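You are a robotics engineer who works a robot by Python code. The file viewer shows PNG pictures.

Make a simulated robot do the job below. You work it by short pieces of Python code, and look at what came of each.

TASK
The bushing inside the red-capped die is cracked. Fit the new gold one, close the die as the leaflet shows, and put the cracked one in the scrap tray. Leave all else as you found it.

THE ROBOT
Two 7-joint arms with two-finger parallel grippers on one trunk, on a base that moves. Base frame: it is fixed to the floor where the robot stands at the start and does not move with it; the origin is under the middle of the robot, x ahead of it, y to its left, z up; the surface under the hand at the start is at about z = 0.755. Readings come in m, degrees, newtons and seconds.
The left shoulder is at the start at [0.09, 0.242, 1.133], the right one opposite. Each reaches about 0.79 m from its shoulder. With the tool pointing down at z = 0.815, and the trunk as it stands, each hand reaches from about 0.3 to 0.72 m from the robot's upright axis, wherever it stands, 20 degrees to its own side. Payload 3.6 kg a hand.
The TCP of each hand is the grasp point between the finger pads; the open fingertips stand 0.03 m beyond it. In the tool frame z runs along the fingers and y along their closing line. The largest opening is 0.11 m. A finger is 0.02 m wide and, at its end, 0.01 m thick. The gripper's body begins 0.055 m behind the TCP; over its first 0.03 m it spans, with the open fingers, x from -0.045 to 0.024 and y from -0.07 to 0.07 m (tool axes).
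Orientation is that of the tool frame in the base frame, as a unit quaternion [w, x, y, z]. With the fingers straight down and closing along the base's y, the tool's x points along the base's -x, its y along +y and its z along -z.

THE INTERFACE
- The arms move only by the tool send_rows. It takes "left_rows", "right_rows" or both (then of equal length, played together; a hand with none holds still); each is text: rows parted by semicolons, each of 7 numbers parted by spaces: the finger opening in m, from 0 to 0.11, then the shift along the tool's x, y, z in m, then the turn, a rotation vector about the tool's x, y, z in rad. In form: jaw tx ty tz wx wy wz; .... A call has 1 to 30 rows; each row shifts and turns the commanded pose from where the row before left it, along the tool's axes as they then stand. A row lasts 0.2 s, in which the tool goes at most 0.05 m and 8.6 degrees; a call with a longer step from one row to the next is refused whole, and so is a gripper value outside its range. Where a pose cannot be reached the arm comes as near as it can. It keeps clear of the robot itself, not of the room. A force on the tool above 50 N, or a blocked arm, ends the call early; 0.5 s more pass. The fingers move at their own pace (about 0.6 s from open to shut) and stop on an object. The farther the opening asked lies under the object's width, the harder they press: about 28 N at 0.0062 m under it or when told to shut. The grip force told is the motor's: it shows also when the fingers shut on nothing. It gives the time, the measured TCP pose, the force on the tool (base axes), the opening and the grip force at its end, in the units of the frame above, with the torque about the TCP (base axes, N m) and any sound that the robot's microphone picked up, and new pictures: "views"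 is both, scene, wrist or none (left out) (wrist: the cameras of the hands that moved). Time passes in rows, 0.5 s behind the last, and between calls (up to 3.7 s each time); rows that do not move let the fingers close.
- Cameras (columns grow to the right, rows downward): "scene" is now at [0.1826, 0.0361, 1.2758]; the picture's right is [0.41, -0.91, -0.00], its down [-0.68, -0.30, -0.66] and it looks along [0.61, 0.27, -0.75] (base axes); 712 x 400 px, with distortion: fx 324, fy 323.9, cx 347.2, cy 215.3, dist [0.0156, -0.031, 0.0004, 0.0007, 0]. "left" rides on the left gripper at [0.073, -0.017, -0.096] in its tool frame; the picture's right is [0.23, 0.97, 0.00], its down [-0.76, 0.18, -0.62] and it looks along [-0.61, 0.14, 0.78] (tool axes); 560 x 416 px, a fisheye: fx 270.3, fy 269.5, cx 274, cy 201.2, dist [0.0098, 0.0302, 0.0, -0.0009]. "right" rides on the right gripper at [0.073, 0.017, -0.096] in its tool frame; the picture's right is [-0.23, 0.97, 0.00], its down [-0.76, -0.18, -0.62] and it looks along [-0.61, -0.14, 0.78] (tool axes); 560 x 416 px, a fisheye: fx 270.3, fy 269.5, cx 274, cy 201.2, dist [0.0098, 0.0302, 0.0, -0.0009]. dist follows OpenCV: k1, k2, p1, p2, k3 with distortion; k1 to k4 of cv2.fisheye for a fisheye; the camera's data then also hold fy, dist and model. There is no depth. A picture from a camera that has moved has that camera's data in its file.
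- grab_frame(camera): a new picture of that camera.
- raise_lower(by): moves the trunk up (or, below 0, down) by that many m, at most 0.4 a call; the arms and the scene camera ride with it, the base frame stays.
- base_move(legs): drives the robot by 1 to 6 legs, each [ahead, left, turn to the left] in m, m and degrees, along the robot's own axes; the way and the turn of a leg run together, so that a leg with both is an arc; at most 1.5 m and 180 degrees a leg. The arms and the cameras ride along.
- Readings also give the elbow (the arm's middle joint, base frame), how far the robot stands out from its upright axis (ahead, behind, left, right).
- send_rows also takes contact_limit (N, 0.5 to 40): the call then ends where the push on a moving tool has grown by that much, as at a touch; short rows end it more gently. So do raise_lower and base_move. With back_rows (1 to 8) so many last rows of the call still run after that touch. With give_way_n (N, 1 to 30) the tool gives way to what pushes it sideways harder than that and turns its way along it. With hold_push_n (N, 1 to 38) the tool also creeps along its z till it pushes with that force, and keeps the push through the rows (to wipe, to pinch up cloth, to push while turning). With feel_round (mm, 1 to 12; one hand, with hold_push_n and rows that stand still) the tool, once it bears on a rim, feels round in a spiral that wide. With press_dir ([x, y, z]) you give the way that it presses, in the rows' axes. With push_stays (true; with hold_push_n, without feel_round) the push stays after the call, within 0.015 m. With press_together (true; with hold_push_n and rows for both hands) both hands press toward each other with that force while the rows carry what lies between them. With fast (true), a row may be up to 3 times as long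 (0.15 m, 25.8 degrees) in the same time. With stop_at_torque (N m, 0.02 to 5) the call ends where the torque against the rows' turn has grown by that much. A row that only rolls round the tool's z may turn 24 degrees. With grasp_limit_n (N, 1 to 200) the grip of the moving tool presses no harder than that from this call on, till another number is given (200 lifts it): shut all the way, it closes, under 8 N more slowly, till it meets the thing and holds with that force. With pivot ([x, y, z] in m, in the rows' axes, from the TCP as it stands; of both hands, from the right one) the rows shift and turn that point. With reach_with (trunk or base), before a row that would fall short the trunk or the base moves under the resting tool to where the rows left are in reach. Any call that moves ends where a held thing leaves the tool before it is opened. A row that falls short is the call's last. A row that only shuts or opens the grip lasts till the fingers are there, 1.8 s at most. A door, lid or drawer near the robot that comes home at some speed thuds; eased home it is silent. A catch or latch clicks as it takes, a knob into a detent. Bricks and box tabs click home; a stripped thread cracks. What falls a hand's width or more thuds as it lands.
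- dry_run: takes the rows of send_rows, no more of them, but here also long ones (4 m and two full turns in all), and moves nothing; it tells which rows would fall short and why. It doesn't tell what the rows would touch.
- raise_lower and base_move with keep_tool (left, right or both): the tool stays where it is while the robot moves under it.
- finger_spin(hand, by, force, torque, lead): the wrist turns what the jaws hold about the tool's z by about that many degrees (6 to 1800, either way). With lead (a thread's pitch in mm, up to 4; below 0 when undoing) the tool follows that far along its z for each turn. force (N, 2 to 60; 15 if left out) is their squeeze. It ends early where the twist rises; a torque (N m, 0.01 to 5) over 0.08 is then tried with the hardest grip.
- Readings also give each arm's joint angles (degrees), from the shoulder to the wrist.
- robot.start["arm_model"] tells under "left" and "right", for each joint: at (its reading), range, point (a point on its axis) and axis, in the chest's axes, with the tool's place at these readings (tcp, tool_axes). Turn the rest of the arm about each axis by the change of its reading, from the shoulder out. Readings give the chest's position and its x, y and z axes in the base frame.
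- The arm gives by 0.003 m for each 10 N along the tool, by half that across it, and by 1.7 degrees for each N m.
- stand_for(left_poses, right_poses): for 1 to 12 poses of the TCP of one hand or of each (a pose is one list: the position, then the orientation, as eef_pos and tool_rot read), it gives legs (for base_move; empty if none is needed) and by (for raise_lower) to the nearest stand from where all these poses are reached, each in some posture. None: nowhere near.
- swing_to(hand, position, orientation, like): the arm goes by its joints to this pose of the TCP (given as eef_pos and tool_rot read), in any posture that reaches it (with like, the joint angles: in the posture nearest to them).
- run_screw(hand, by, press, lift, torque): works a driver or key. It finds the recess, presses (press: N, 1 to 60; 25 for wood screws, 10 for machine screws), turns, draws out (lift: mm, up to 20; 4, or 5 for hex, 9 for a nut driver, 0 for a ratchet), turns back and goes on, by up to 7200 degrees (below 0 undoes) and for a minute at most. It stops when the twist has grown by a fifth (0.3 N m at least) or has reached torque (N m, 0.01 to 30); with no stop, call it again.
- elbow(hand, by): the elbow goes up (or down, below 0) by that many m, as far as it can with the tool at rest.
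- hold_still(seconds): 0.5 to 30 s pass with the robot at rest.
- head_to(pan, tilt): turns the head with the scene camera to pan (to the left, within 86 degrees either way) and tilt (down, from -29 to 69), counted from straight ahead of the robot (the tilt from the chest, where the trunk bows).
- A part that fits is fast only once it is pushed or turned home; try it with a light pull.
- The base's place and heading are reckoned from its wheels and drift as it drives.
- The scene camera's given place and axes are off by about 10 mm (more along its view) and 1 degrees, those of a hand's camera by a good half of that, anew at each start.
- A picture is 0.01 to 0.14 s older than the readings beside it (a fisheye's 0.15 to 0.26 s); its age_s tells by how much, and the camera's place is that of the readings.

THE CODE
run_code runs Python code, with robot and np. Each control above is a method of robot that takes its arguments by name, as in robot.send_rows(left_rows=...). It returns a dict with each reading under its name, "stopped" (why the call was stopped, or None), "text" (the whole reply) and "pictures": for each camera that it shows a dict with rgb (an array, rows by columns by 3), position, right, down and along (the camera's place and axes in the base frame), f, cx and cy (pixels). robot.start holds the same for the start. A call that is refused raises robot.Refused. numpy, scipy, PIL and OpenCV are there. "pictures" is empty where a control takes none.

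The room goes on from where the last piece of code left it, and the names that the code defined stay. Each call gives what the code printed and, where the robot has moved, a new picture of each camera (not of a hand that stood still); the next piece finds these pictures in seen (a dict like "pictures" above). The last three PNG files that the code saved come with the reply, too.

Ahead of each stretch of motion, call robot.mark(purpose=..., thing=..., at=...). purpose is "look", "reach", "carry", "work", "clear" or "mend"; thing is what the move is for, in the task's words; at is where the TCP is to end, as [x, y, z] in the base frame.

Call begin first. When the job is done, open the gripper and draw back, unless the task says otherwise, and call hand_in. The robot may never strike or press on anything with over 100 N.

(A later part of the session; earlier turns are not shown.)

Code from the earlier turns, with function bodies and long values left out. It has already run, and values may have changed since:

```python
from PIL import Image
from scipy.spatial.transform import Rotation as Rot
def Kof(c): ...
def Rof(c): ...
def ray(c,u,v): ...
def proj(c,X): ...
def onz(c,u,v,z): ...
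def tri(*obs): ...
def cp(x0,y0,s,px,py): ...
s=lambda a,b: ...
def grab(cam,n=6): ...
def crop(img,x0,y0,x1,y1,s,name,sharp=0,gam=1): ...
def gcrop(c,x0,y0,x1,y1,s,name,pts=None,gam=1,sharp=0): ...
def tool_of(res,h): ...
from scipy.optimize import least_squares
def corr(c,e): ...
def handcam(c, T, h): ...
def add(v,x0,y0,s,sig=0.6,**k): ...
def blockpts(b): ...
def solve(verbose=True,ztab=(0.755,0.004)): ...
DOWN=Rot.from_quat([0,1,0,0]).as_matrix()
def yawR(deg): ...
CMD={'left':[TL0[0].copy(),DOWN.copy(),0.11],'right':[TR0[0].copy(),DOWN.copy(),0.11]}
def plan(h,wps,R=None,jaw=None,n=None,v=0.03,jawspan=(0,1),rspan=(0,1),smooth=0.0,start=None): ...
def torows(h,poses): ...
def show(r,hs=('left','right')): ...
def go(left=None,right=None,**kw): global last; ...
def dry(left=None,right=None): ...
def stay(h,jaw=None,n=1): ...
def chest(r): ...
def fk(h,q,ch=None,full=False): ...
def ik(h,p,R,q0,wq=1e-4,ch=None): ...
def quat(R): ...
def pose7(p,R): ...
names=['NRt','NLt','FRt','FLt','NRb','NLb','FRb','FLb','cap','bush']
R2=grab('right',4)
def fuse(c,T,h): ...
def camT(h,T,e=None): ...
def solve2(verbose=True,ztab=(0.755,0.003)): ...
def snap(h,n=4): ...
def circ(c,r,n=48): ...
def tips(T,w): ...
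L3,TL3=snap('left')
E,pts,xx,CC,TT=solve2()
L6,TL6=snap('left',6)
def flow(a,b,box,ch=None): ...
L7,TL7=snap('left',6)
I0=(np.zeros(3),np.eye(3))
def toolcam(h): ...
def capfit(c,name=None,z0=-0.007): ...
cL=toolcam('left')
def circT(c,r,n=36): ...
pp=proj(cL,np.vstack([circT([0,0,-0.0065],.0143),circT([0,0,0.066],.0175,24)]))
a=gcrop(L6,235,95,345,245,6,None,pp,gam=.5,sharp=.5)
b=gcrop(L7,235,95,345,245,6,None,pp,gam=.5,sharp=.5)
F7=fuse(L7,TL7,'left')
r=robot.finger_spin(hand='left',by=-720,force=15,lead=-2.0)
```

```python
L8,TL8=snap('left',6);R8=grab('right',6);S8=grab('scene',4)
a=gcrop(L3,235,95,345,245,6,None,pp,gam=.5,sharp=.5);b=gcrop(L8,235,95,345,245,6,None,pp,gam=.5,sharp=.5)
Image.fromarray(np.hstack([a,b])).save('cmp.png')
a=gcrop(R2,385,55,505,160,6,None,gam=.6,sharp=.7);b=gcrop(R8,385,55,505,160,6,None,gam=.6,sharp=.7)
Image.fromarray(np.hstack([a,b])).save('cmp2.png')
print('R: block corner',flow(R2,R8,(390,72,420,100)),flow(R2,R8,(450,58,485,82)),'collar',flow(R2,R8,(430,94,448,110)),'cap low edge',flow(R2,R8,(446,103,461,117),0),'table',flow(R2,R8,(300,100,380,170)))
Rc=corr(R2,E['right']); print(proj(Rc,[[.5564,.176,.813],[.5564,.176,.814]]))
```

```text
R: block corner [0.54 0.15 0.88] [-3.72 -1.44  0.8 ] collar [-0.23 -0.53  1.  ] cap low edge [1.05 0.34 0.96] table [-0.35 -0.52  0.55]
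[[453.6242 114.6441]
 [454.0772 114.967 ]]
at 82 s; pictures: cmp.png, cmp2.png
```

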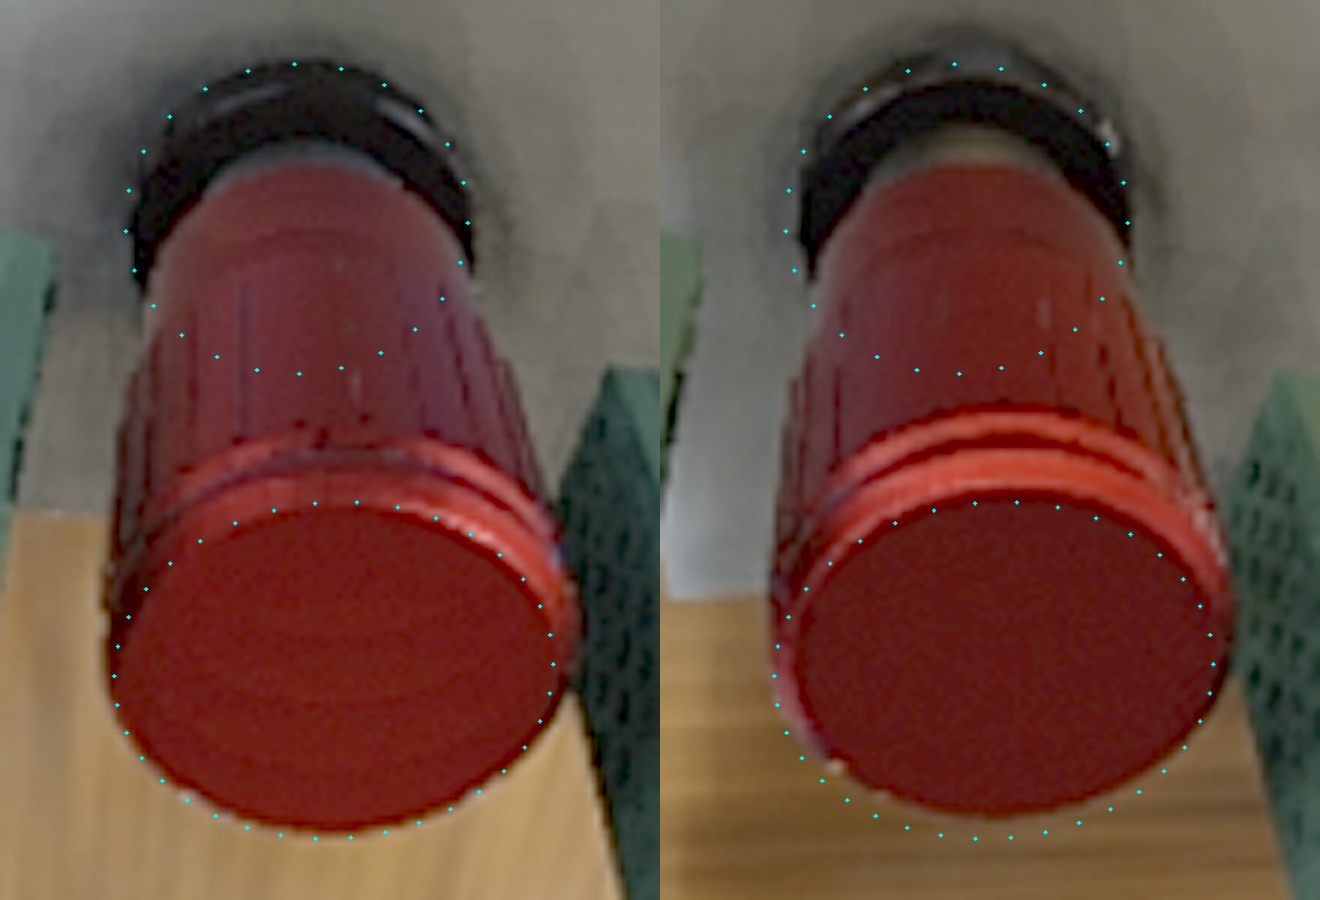

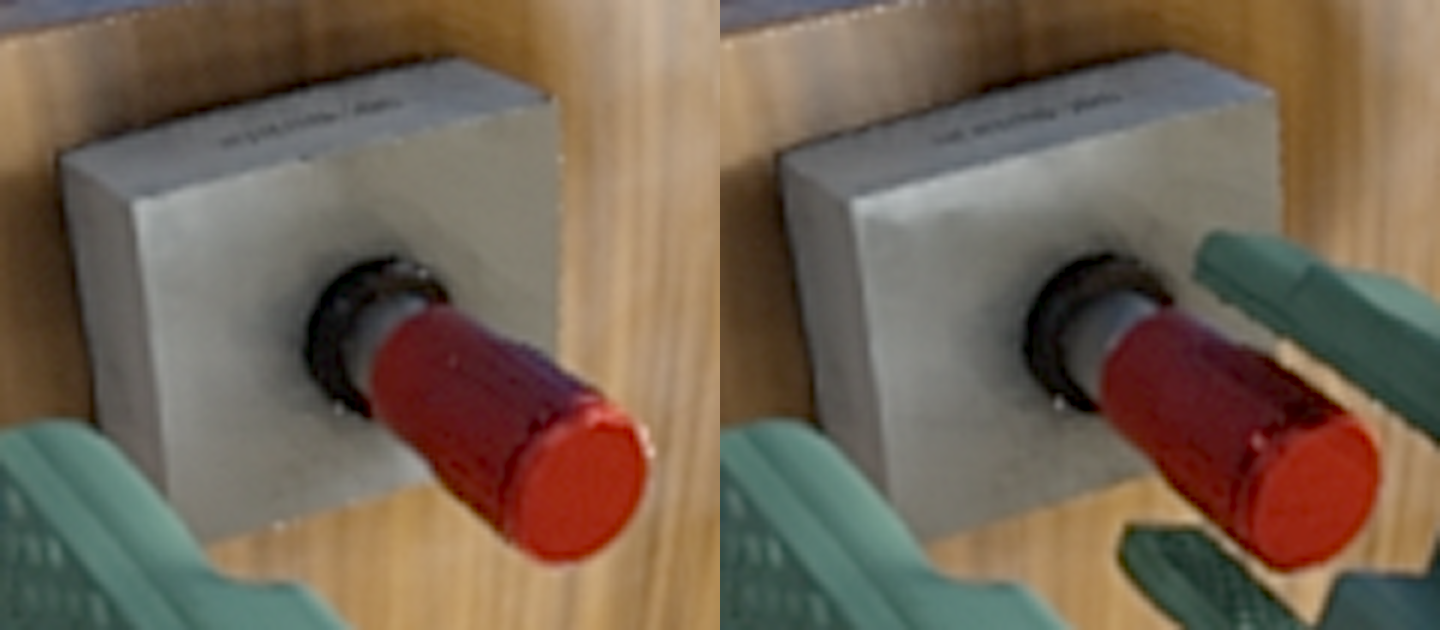

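```python
r=robot.finger_spin(hand='left',by=-1080,force=15,lead=-1.4); last=r
print(r['text'])
```

```text
time_s: 152.1
left_eef_pos: [0.5561, 0.1751, 0.876]
left_tool_rot: [-0.007, -0.578, 0.816, 0.002]
left_contact_force: [-0.1, 0.3, -0.3]
left_moment: [0.0, -0.02, 0.0]
left_gripper_width: 0.0294
left_grasp_force: 13.2
left_joint angles: [119.3, 15.5, -124.5, 102.8, 122.2, -68.4, 167.4]
left_elbow: [0.4796, 0.4131, 1.2162]
right_eef_pos: [0.4964, -0.0251, 0.9884]
right_tool_rot: [-0.001, 0.0, 1.0, 0.001]
right_contact_force: [-0.2, -0.5, 0.1]
right_moment: [0.01, 0.0, -0.02]
right_gripper_width: 0.1102
right_grasp_force: 0.1
right_joint angles: [124.6, 38.4, -106.5, 124.1, -103.9, 94.3, -126.8]
right_elbow: [0.4274, -0.3018, 1.2288]
trunk travel left (down, up): [-0.25, 0.513]
robot x, y, heading: [0.0919, 0.1145, 0.1]
stands out: [0.526, 0.328, 0.369, 0.482]
chest position: [0.1648, 0.1114, 1.137]
chest axes: [[0.9806, -0.0009, -0.1961], [0.0009, 1.0, 0.0], [0.1961, -0.0002, 0.9806]]
head pan, tilt: [24.0, 48.3]
fingers rolled: -1070.0
strokes: 7
stopped: it has come off its thread and is still held
at 152 s; pictures: scene, left
```

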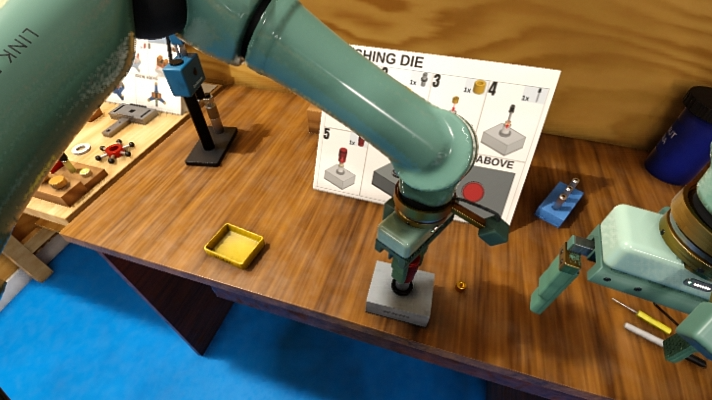

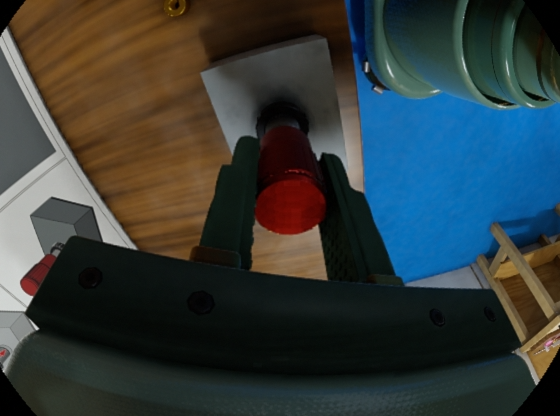

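```python
L9,TL9=snap('left',4)
T=tool_of(last,'left'); CMD['left']=[T[0].copy(),T[1].copy(),0.0]; CAPOFF=T
print(Rot.from_matrix(T[1]@DOWN.T).as_euler('zyx',degrees=True))
robot.mark(purpose="carry",thing="red cap of the die",at=[0.56,0.31,0.807])
r=go(left=plan('left',[T[0]+[0,0,0.062]],n=7),grasp_limit_n=20)
```

```text
[70.6243  0.787  -0.2767]
t 154.0 stopped None
left pos [0.557  0.1762 0.9391] cmd [0.5561 0.1751 0.938 ] rot err [-0.09 -0.07  0.  ] F [-0.2, 0.3, -0.2] M [-0.04, 0.0, 0.01] w 0.0294 g 16.6
["left joints allow a turn about the tool's z of: [360.0, -30.0]"]
at 154 s; pictures: scene, left
```

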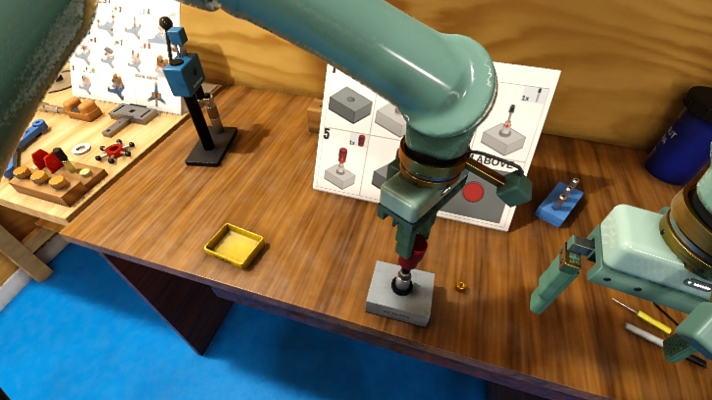

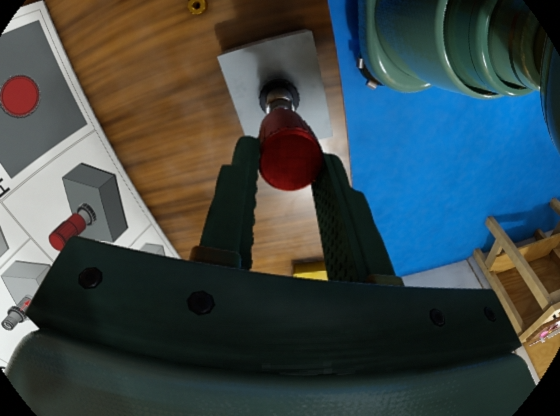

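```python
L10,TL10=snap('left',6);R10=grab('right',6);S10=grab('scene',6)
a=gcrop(L9,235,65,345,245,5,None,pp,gam=.5,sharp=.5);b=gcrop(L10,235,65,345,245,5,None,pp,gam=.5,sharp=.5)
Image.fromarray(np.hstack([a,b])).save('cmp.png')
Rc=corr(R10,E['right']);Sc=corr(S10,E['scene'])
ax=[[.5564,.176,z] for z in np.arange(.80,.941,.02)]
gcrop(R10,385,55,560,200,7,'r.png',proj(Rc,ax),gam=.6,sharp=.7)
gcrop(S10,355,205,475,335,8,'s.png',proj(Sc,ax),gam=.7,sharp=.7)
```

```text
at 154 s; pictures: cmp.png, r.png, s.png
```

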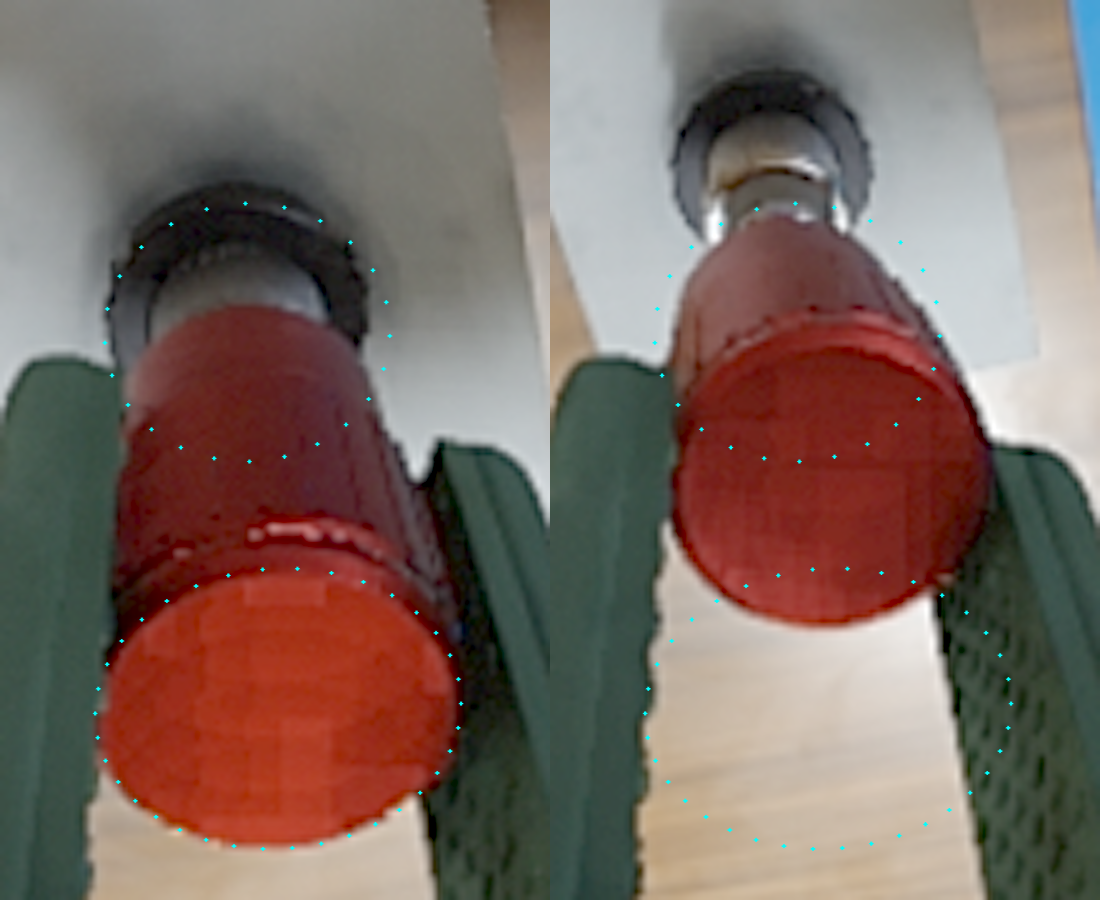

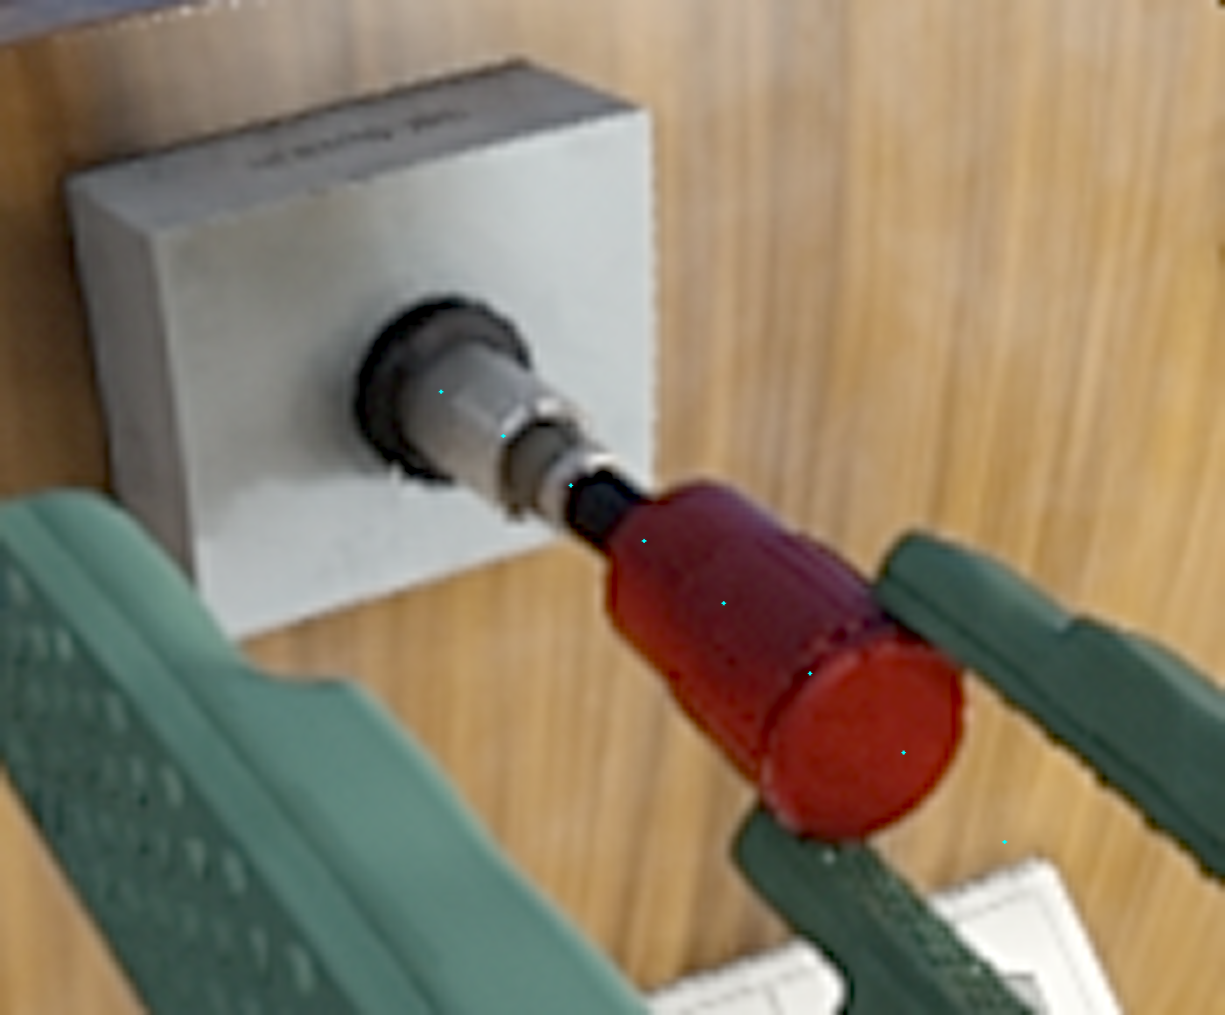

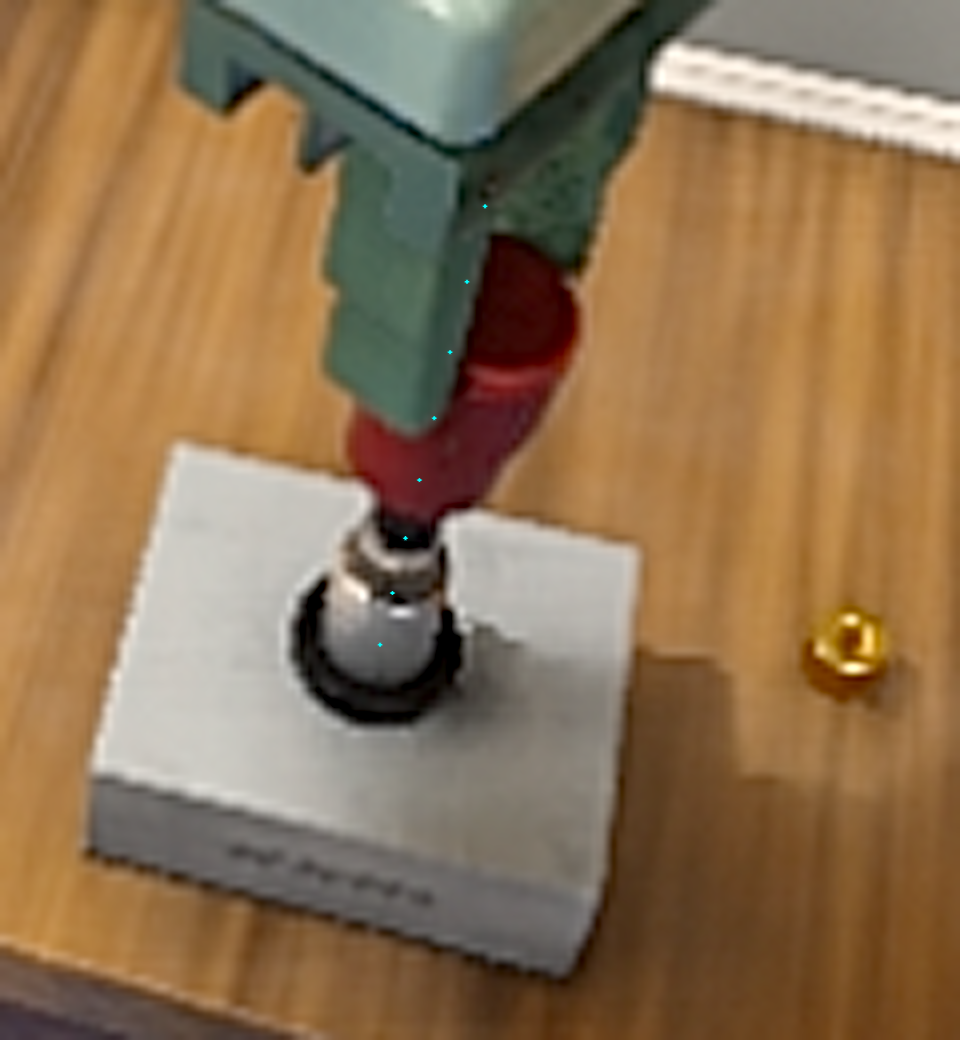

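```python
F10=fuse(L10,TL10,'left'); Lc=camT('left',F10)
top,e=tri((Lc,*cp(235,65,5,280,483)),(Rc,*cp(385,55,7,862,742)),(Sc,*cp(355,205,8,497,305)))
print(top,e,'in tool',F10[1].T@(top-F10[0]))
def ring(c,a,r,n=24):
    a=a/np.linalg.norm(a); u=np.cross(a,[1,0,0]); u/=np.linalg.norm(u); v=np.cross(a,u); t=np.linspace(0,2*np.pi,n,endpoint=False)
    return c+r*(np.outer(np.cos(t),u)+np.outer(np.sin(t),v))
# bottom-rim points seen in the three pictures
rim=[(Rc,cp(385,55,7,*p)) for p in[(606,590),(611,548),(640,505),(690,482),(725,487)]]+[(Sc,cp(355,205,8,*p)) for p in[(348,450),(375,487),(410,515),(450,515),(485,495)]]+[(Lc,cp(235,65,5,a-550,b)) for a,b in[(712,252),(745,222),(780,213),(820,222),(855,245)]]
def f(x):
    a=np.array([x[0],x[1],1.]);a/=np.linalg.norm(a); c=top-a*x[2]; Rg=ring(c,a,x[3],360)
    return [np.min(np.linalg.norm(proj(cam,Rg)-p,axis=1)) for cam,p in rim]+[(x[2]-.056)/.003,(x[3]-.0133)/.0005]
so=least_squares(f,[0,-.15,.056,.0133],x_scale=[.1,.1,.01,.01],diff_step=None,loss='soft_l1'); print(so.x,np.round(so.fun,1))
a=np.array([so.x[0],so.x[1],1.]);a/=np.linalg.norm(a); bot=top-a*so.x[2]; print('axis',a,'in tool',F10[1].T@a,'bottom',bot,F10[1].T@(bot-F10[0]))
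PP=np.vstack([ring(top,a,.0138),ring(bot,a,so.x[3]),tips(F10,.0294)])
gcrop(R10,425,85,560,200,7,'r.png',proj(Rc,PP),gam=.6,sharp=.7)
gcrop(S10,380,215,450,305,10,'s.png',proj(Sc,PP),gam=.7,sharp=.7)
gcrop(L10,235,65,345,215,7,'l.png',proj(Lc,PP),gam=.5,sharp=.5)
```

```text
[0.5549 0.1702 0.9185] [0.0008, 0.0006, 0.0002] in tool [ 0.0063 -0.0004  0.0209]
[-0.0433 -0.1177  0.0506  0.0135] [ 1.2  0.7  0.2  0.2  0.7  0.6  0.4  0.2  0.2  0.3  0.4  1.1  1.3  0.3
  0.6 -1.8  0.4]
axis [-0.043  -0.1168  0.9922] in tool [ 0.1337  0.011  -0.991 ] bottom [0.5571 0.1761 0.8683] [-0.0005 -0.001   0.0711]
at 154 s; pictures: r.png, s.png, l.png
```

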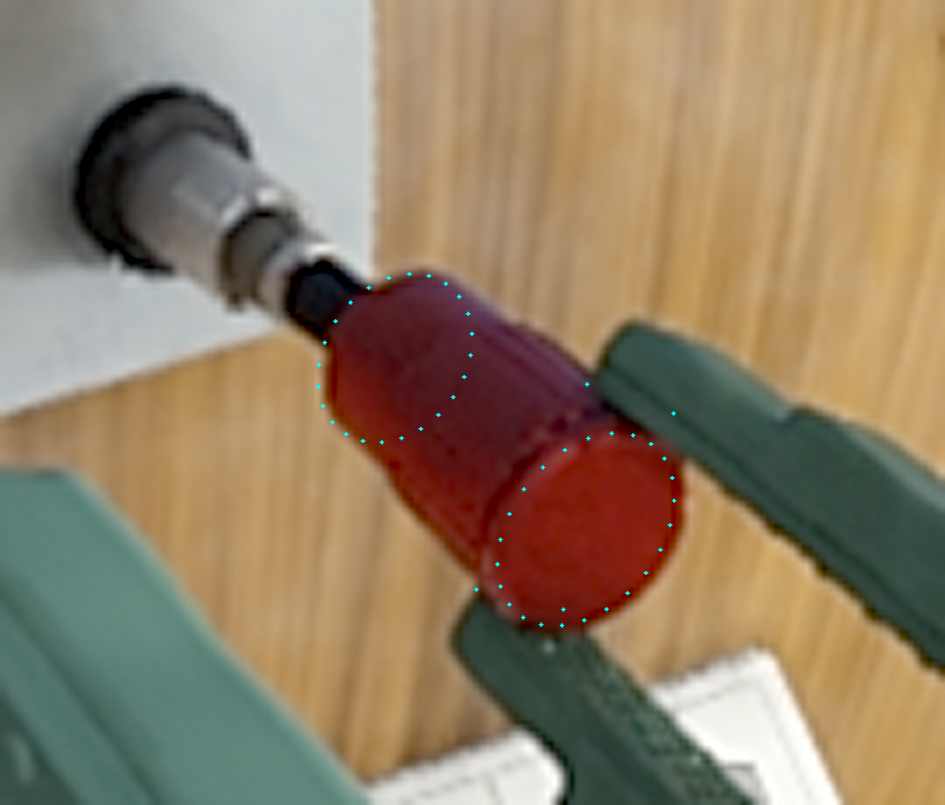

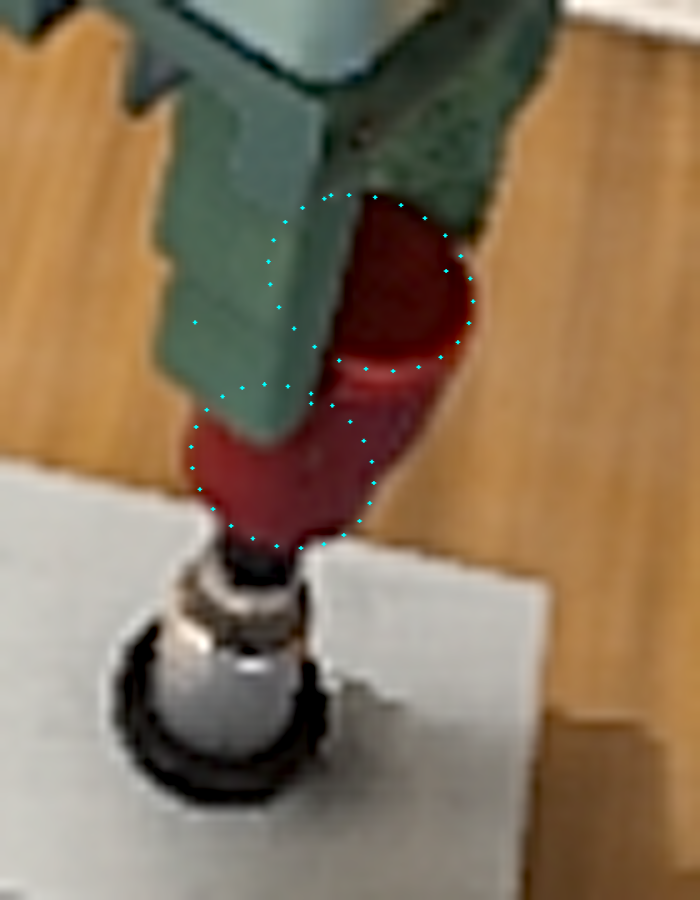

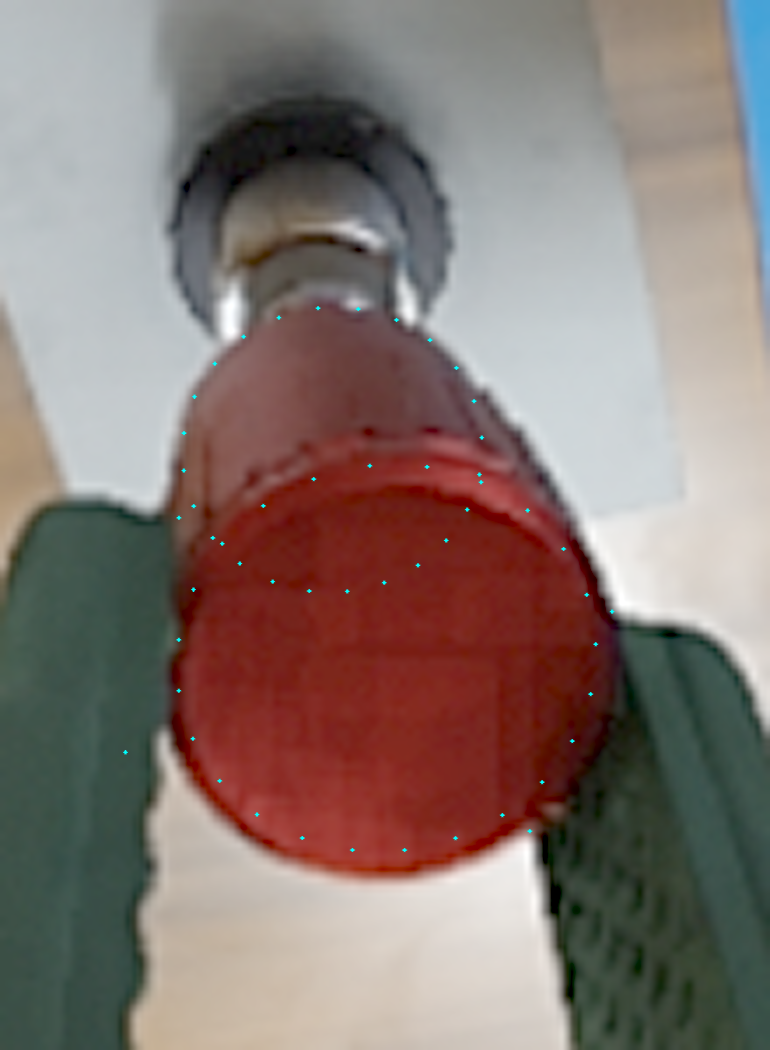

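```python
a_t=F10[1].T@a; bot_t=F10[1].T@(bot-F10[0])
def align(Rb,a_t,target=np.array([0,0,1.])):
    v=Rb@a_t; ax=np.cross(v,target); s=np.linalg.norm(ax)
    return Rot.from_rotvec(ax/s*np.arctan2(s,v@target)).as_matrix()@Rb
Rput=align(DOWN,a_t)
CAPXY=np.array([0.555,0.305])
pput=np.array([*CAPXY,0.757])-Rput@bot_t; print(pput)
p0=CMD['left'][0]
pl=plan('left',[p0+[0,0,0.035],[pput[0],pput[1]-0.02,p0[2]+0.02],pput+[0,0,0.07],pput+[0,0,0.014]],R=Rput,n=16,rspan=(0.1,0.85),smooth=0.03)
dry(left=pl)
robot.mark(purpose="carry",thing="red cap of the die",at=[float(x) for x in pput])
r=go(left=pl)
```

```text
[0.564  0.3052 0.8275]
every row is in reach
t 157.6 stopped None
left pos [0.5656 0.3052 0.8428] cmd [0.564  0.3052 0.8415] rot err [ 0.18 -0.35  0.1 ] F [-0.3, -1.3, -1.0] M [-0.02, 0.0, -0.02] w 0.0294 g 15.8
["left joints allow a turn about the tool's z of: [290.0, -100.0]"]
at 158 s; pictures: scene, left
```

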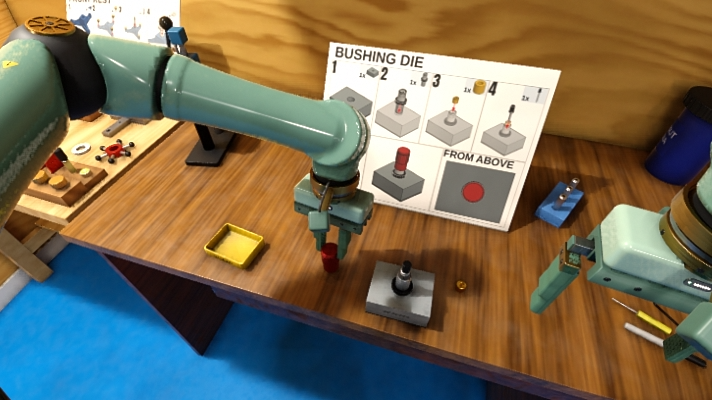

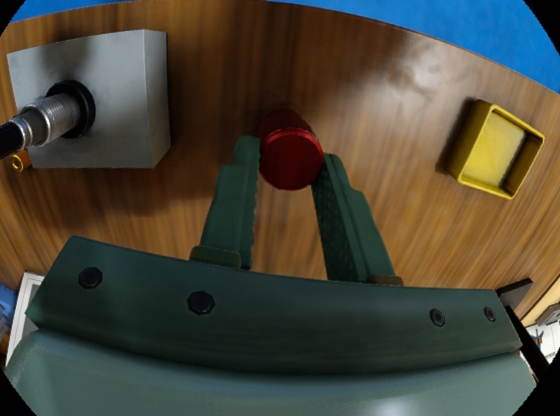

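```python
L11,TL11=snap('left',6);R11=grab('right',6);S11=grab('scene',6)
F11=fuse(L11,TL11,'left'); Lc=camT('left',F11);Rc=corr(R11,E['right']);Sc=corr(S11,E['scene'])
b_=F11[0]+F11[1]@bot_t; a_=F11[1]@a_t; print(b_,a_)
PP=np.vstack([ring(b_+a_*.0506,a_,.0138,12),ring(b_,a_,.0135,12)])
ax=[[.5564,.176,z] for z in np.arange(.80,.871,.01)]
gcrop(S11,305,225,475,335,7,'s.png',proj(Sc,np.vstack([PP,ax])),gam=.7,sharp=.7)
gcrop(R11,385,50,560,170,7,'r.png',proj(Rc,np.vstack([PP,ax])),gam=.6,sharp=.7)
gcrop(L11,0,20,180,185,6,'l.png',proj(Lc,ax+[pts[n] for n in names]),gam=.55,sharp=.5)
```

```text
[0.5578 0.3054 0.772 ] [-0.0062 -0.0024  1.    ]
at 158 s; pictures: s.png, r.png, l.png
```

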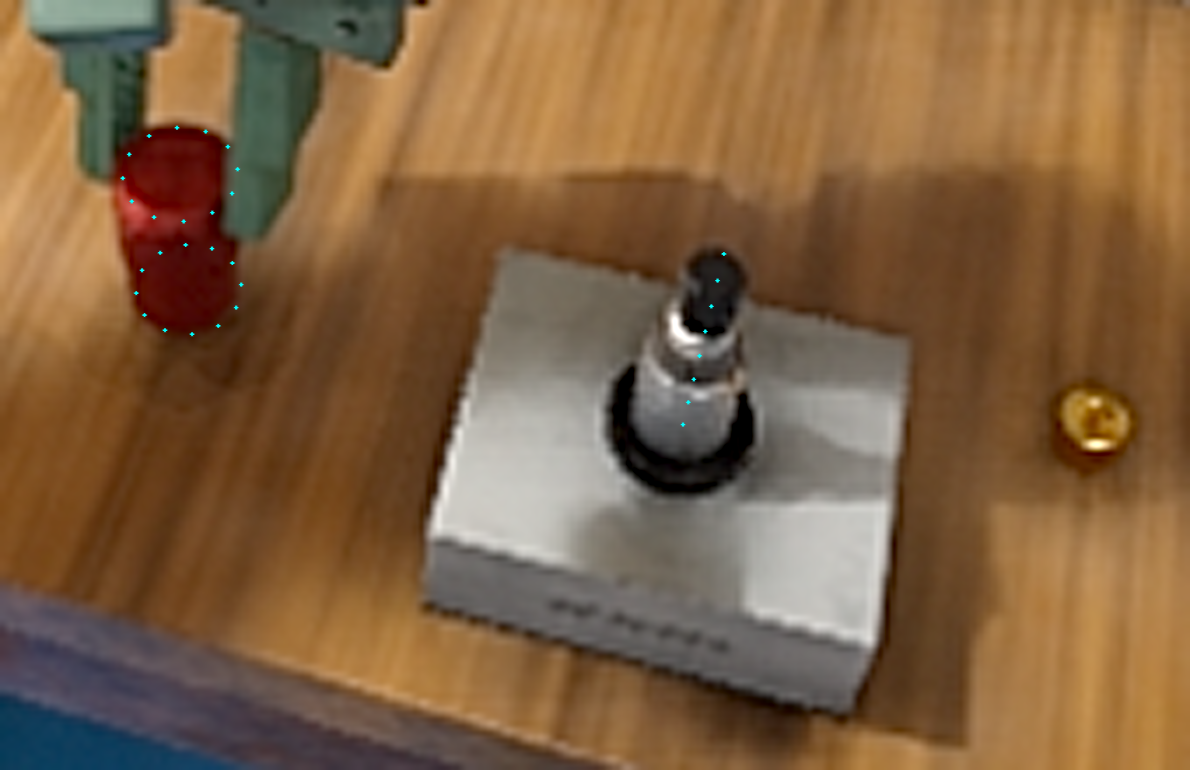

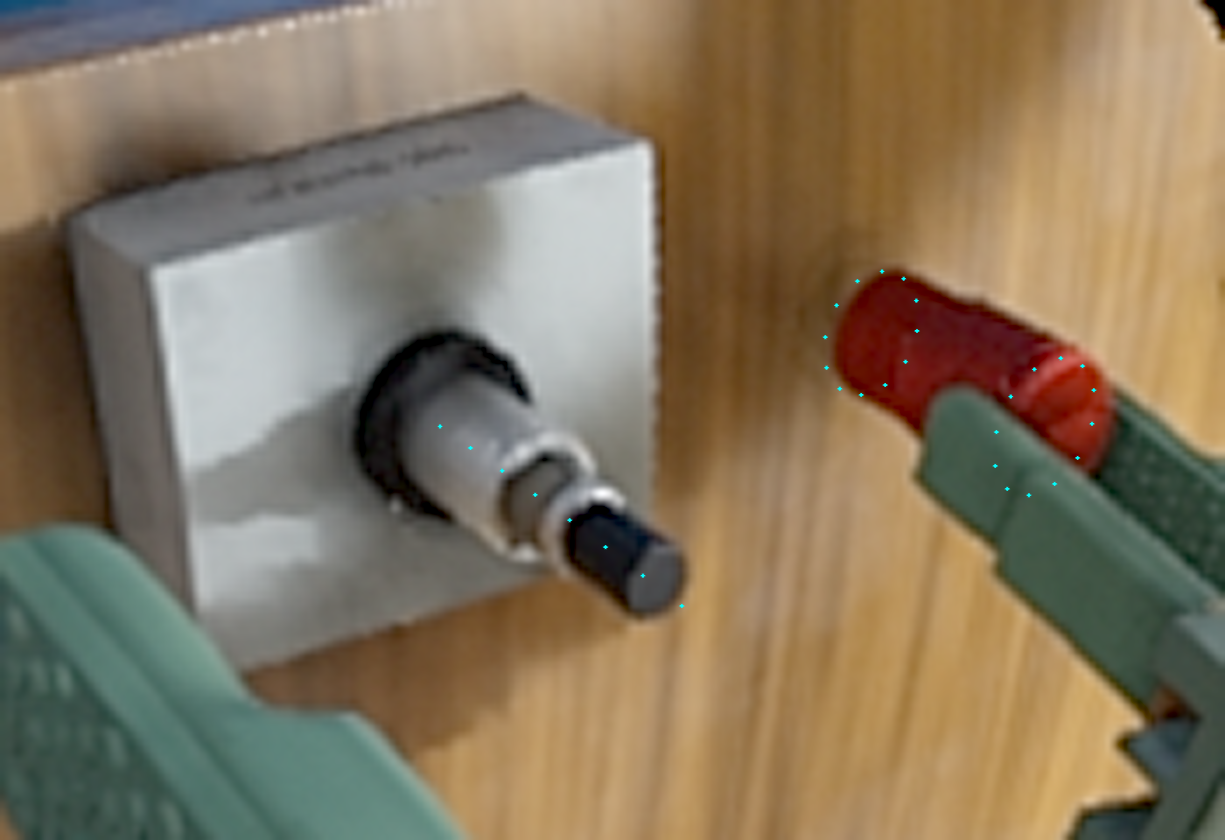

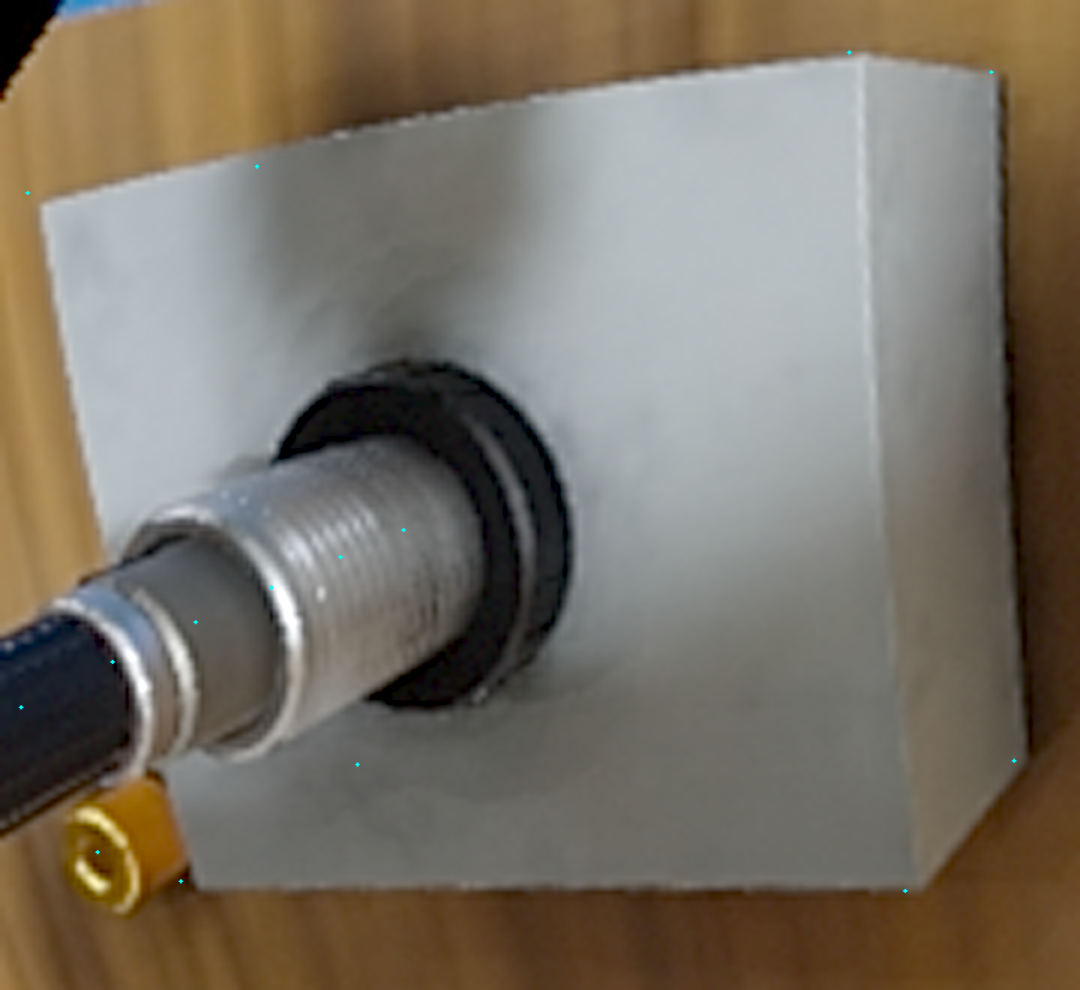

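```python
r=go(left=plan('left',[CMD['left'][0]+[0,0,-0.020]],n=7),contact_limit=2.5)
T=tool_of(last,'left'); print('cap bottom',T[0]+T[1]@bot_t)
```

```text
t 159.6 stopped stopped in row 7 (left hand): the force on the tool changed by as much as was asked; the commanded pose now lies on the row's line, as far along as the tool got
left pos [0.5654 0.3065 0.8257] cmd [0.5654 0.3065 0.8257] rot err [ 0.18 -0.35  0.1 ] F [0.4, 0.4, -1.0] M [0.04, -0.01, 0.0] w 0.0294 g 16.6
["left joints allow a turn about the tool's z of: [270.0, -100.0]", "stopped in row 7 (left hand): the force on the tool changed by as much as was asked; the commanded pose now lies on the row's line, as far along as the tool got"]
cap bottom [0.5568 0.3065 0.7551]
at 160 s; pictures: scene, left
```

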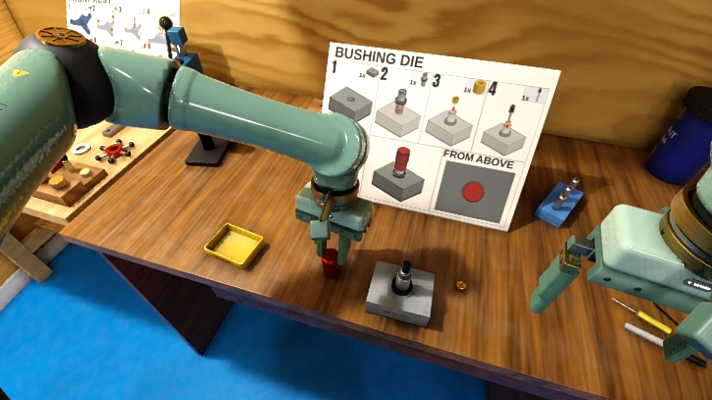

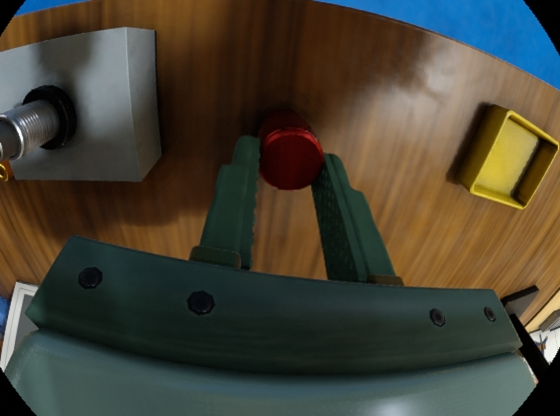

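```python
L12,TL12=snap('left',4)
p0,Rl,_=CMD['left']; T=tool_of(last,'right'); CMD['right'][0]=T[0].copy()
lp=[[p0.copy(),Rl,0.04],[p0.copy(),Rl,0.05]]
lp+=plan('left',[p0+[0,0,0.045],[0.556,0.385,0.925]],R=DOWN,jaw=0.05,n=7,rspan=(0.25,1),smooth=0.025,start=lp[-1])
robot.mark(purpose="clear",thing="red cap of the die",at=[0.556,0.385,0.925])
rp=stay('right',n=3)+plan('right',[[0.5564,0.176,0.965],[0.5564,0.176,0.915]],jaw=0.04,n=11,smooth=0.04)
lp2=lp+[lp[-1]]*(len(rp)-len(lp))
dry(left=lp2,right=rp)
```

```text
every row is in reach
at 160 s; pictures: scene
```

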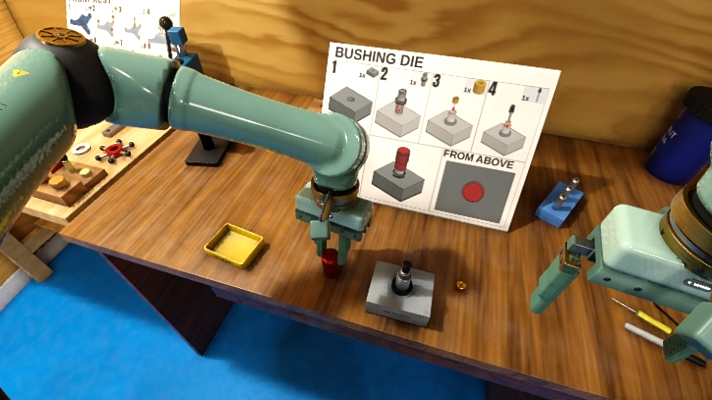

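```python
r=go(left=lp)
robot.mark(purpose="reach",thing="pin of the die",at=[0.5564,0.176,0.873])
r=go(right=plan('right',[[0.5564,0.176,0.965],[0.5564,0.176,0.912]],jaw=0.04,n=10,smooth=0.04))
print(r['right_joint angles'])
```

```text
t 162.2 stopped None
left pos [0.5545 0.3844 0.925 ] cmd [0.556 0.385 0.925] rot err [-0.11 -0.11  0.11] F [-0.5, 0.1, 0.1] M [0.01, -0.02, 0.04] w 0.0504 g 0.1
["left joints allow a turn about the tool's z of: [290.0, -100.0]"]
t 164.7 stopped None
right pos [0.5562 0.1747 0.912 ] cmd [0.5564 0.176  0.912 ] rot err [ 0.    0.23 -0.11] F [-0.4, -0.3, -0.3] M [-0.02, -0.02, 0.0] w 0.0401 g 0.2
["right joints allow a turn about the tool's z of: [320.0, -50.0]"]
[110.3, -0.7, -106.6, 84.6, -104.8, 88.5, -123.4]
at 165 s; pictures: scene, right, left
```

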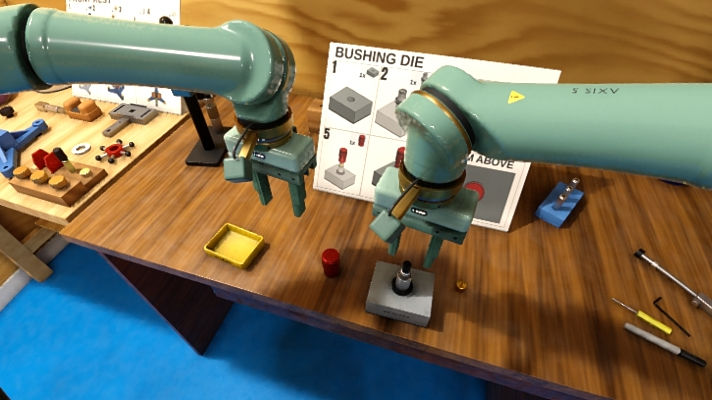

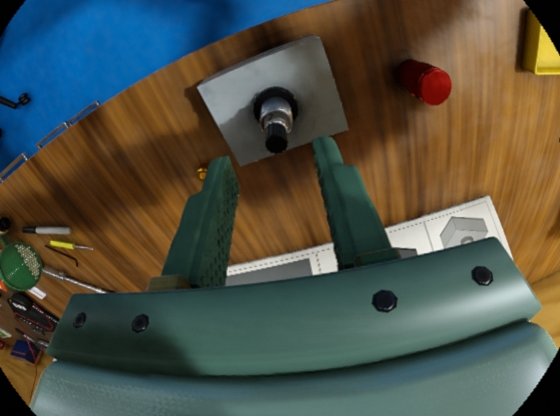

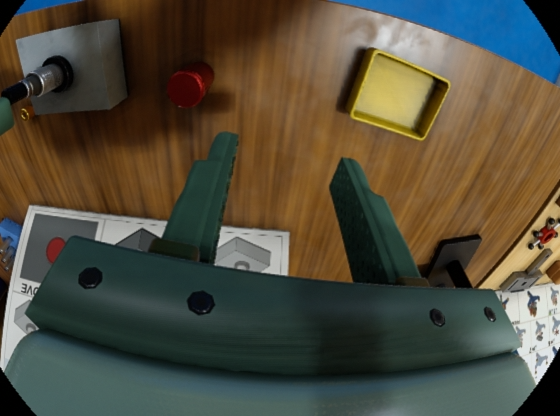

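```python
R13,TR13=snap('right',6);L13,TL13=snap('left',6);S13=grab('scene',5)
FR=fuse(R13,TR13,'right');FL=fuse(L13,TL13,'left');print(FR[0],FL[0])
Rc=camT('right',FR);Lc=camT('left',FL);Sc=corr(S13,E['scene'])
X=[pts[n] for n in names[:8]]+[[.5564,.176,z] for z in(.826,.84,.862)]
gcrop(R13,185,25,360,180,6,'r.png',proj(Rc,X+tips(FR,.04)),gam=.55,sharp=.5)
gcrop(L13,0,10,230,135,5,'l.png',proj(Lc,X+tips(FR,.04)),gam=.55,sharp=.5)
gcrop(S13,310,235,475,335,7,'s.png',proj(Sc,X+tips(FR,.04)),gam=.7,sharp=.5)
```

```text
[0.5567 0.1746 0.9123] [0.5547 0.385  0.9253]
at 165 s; pictures: r.png, l.png, s.png
```

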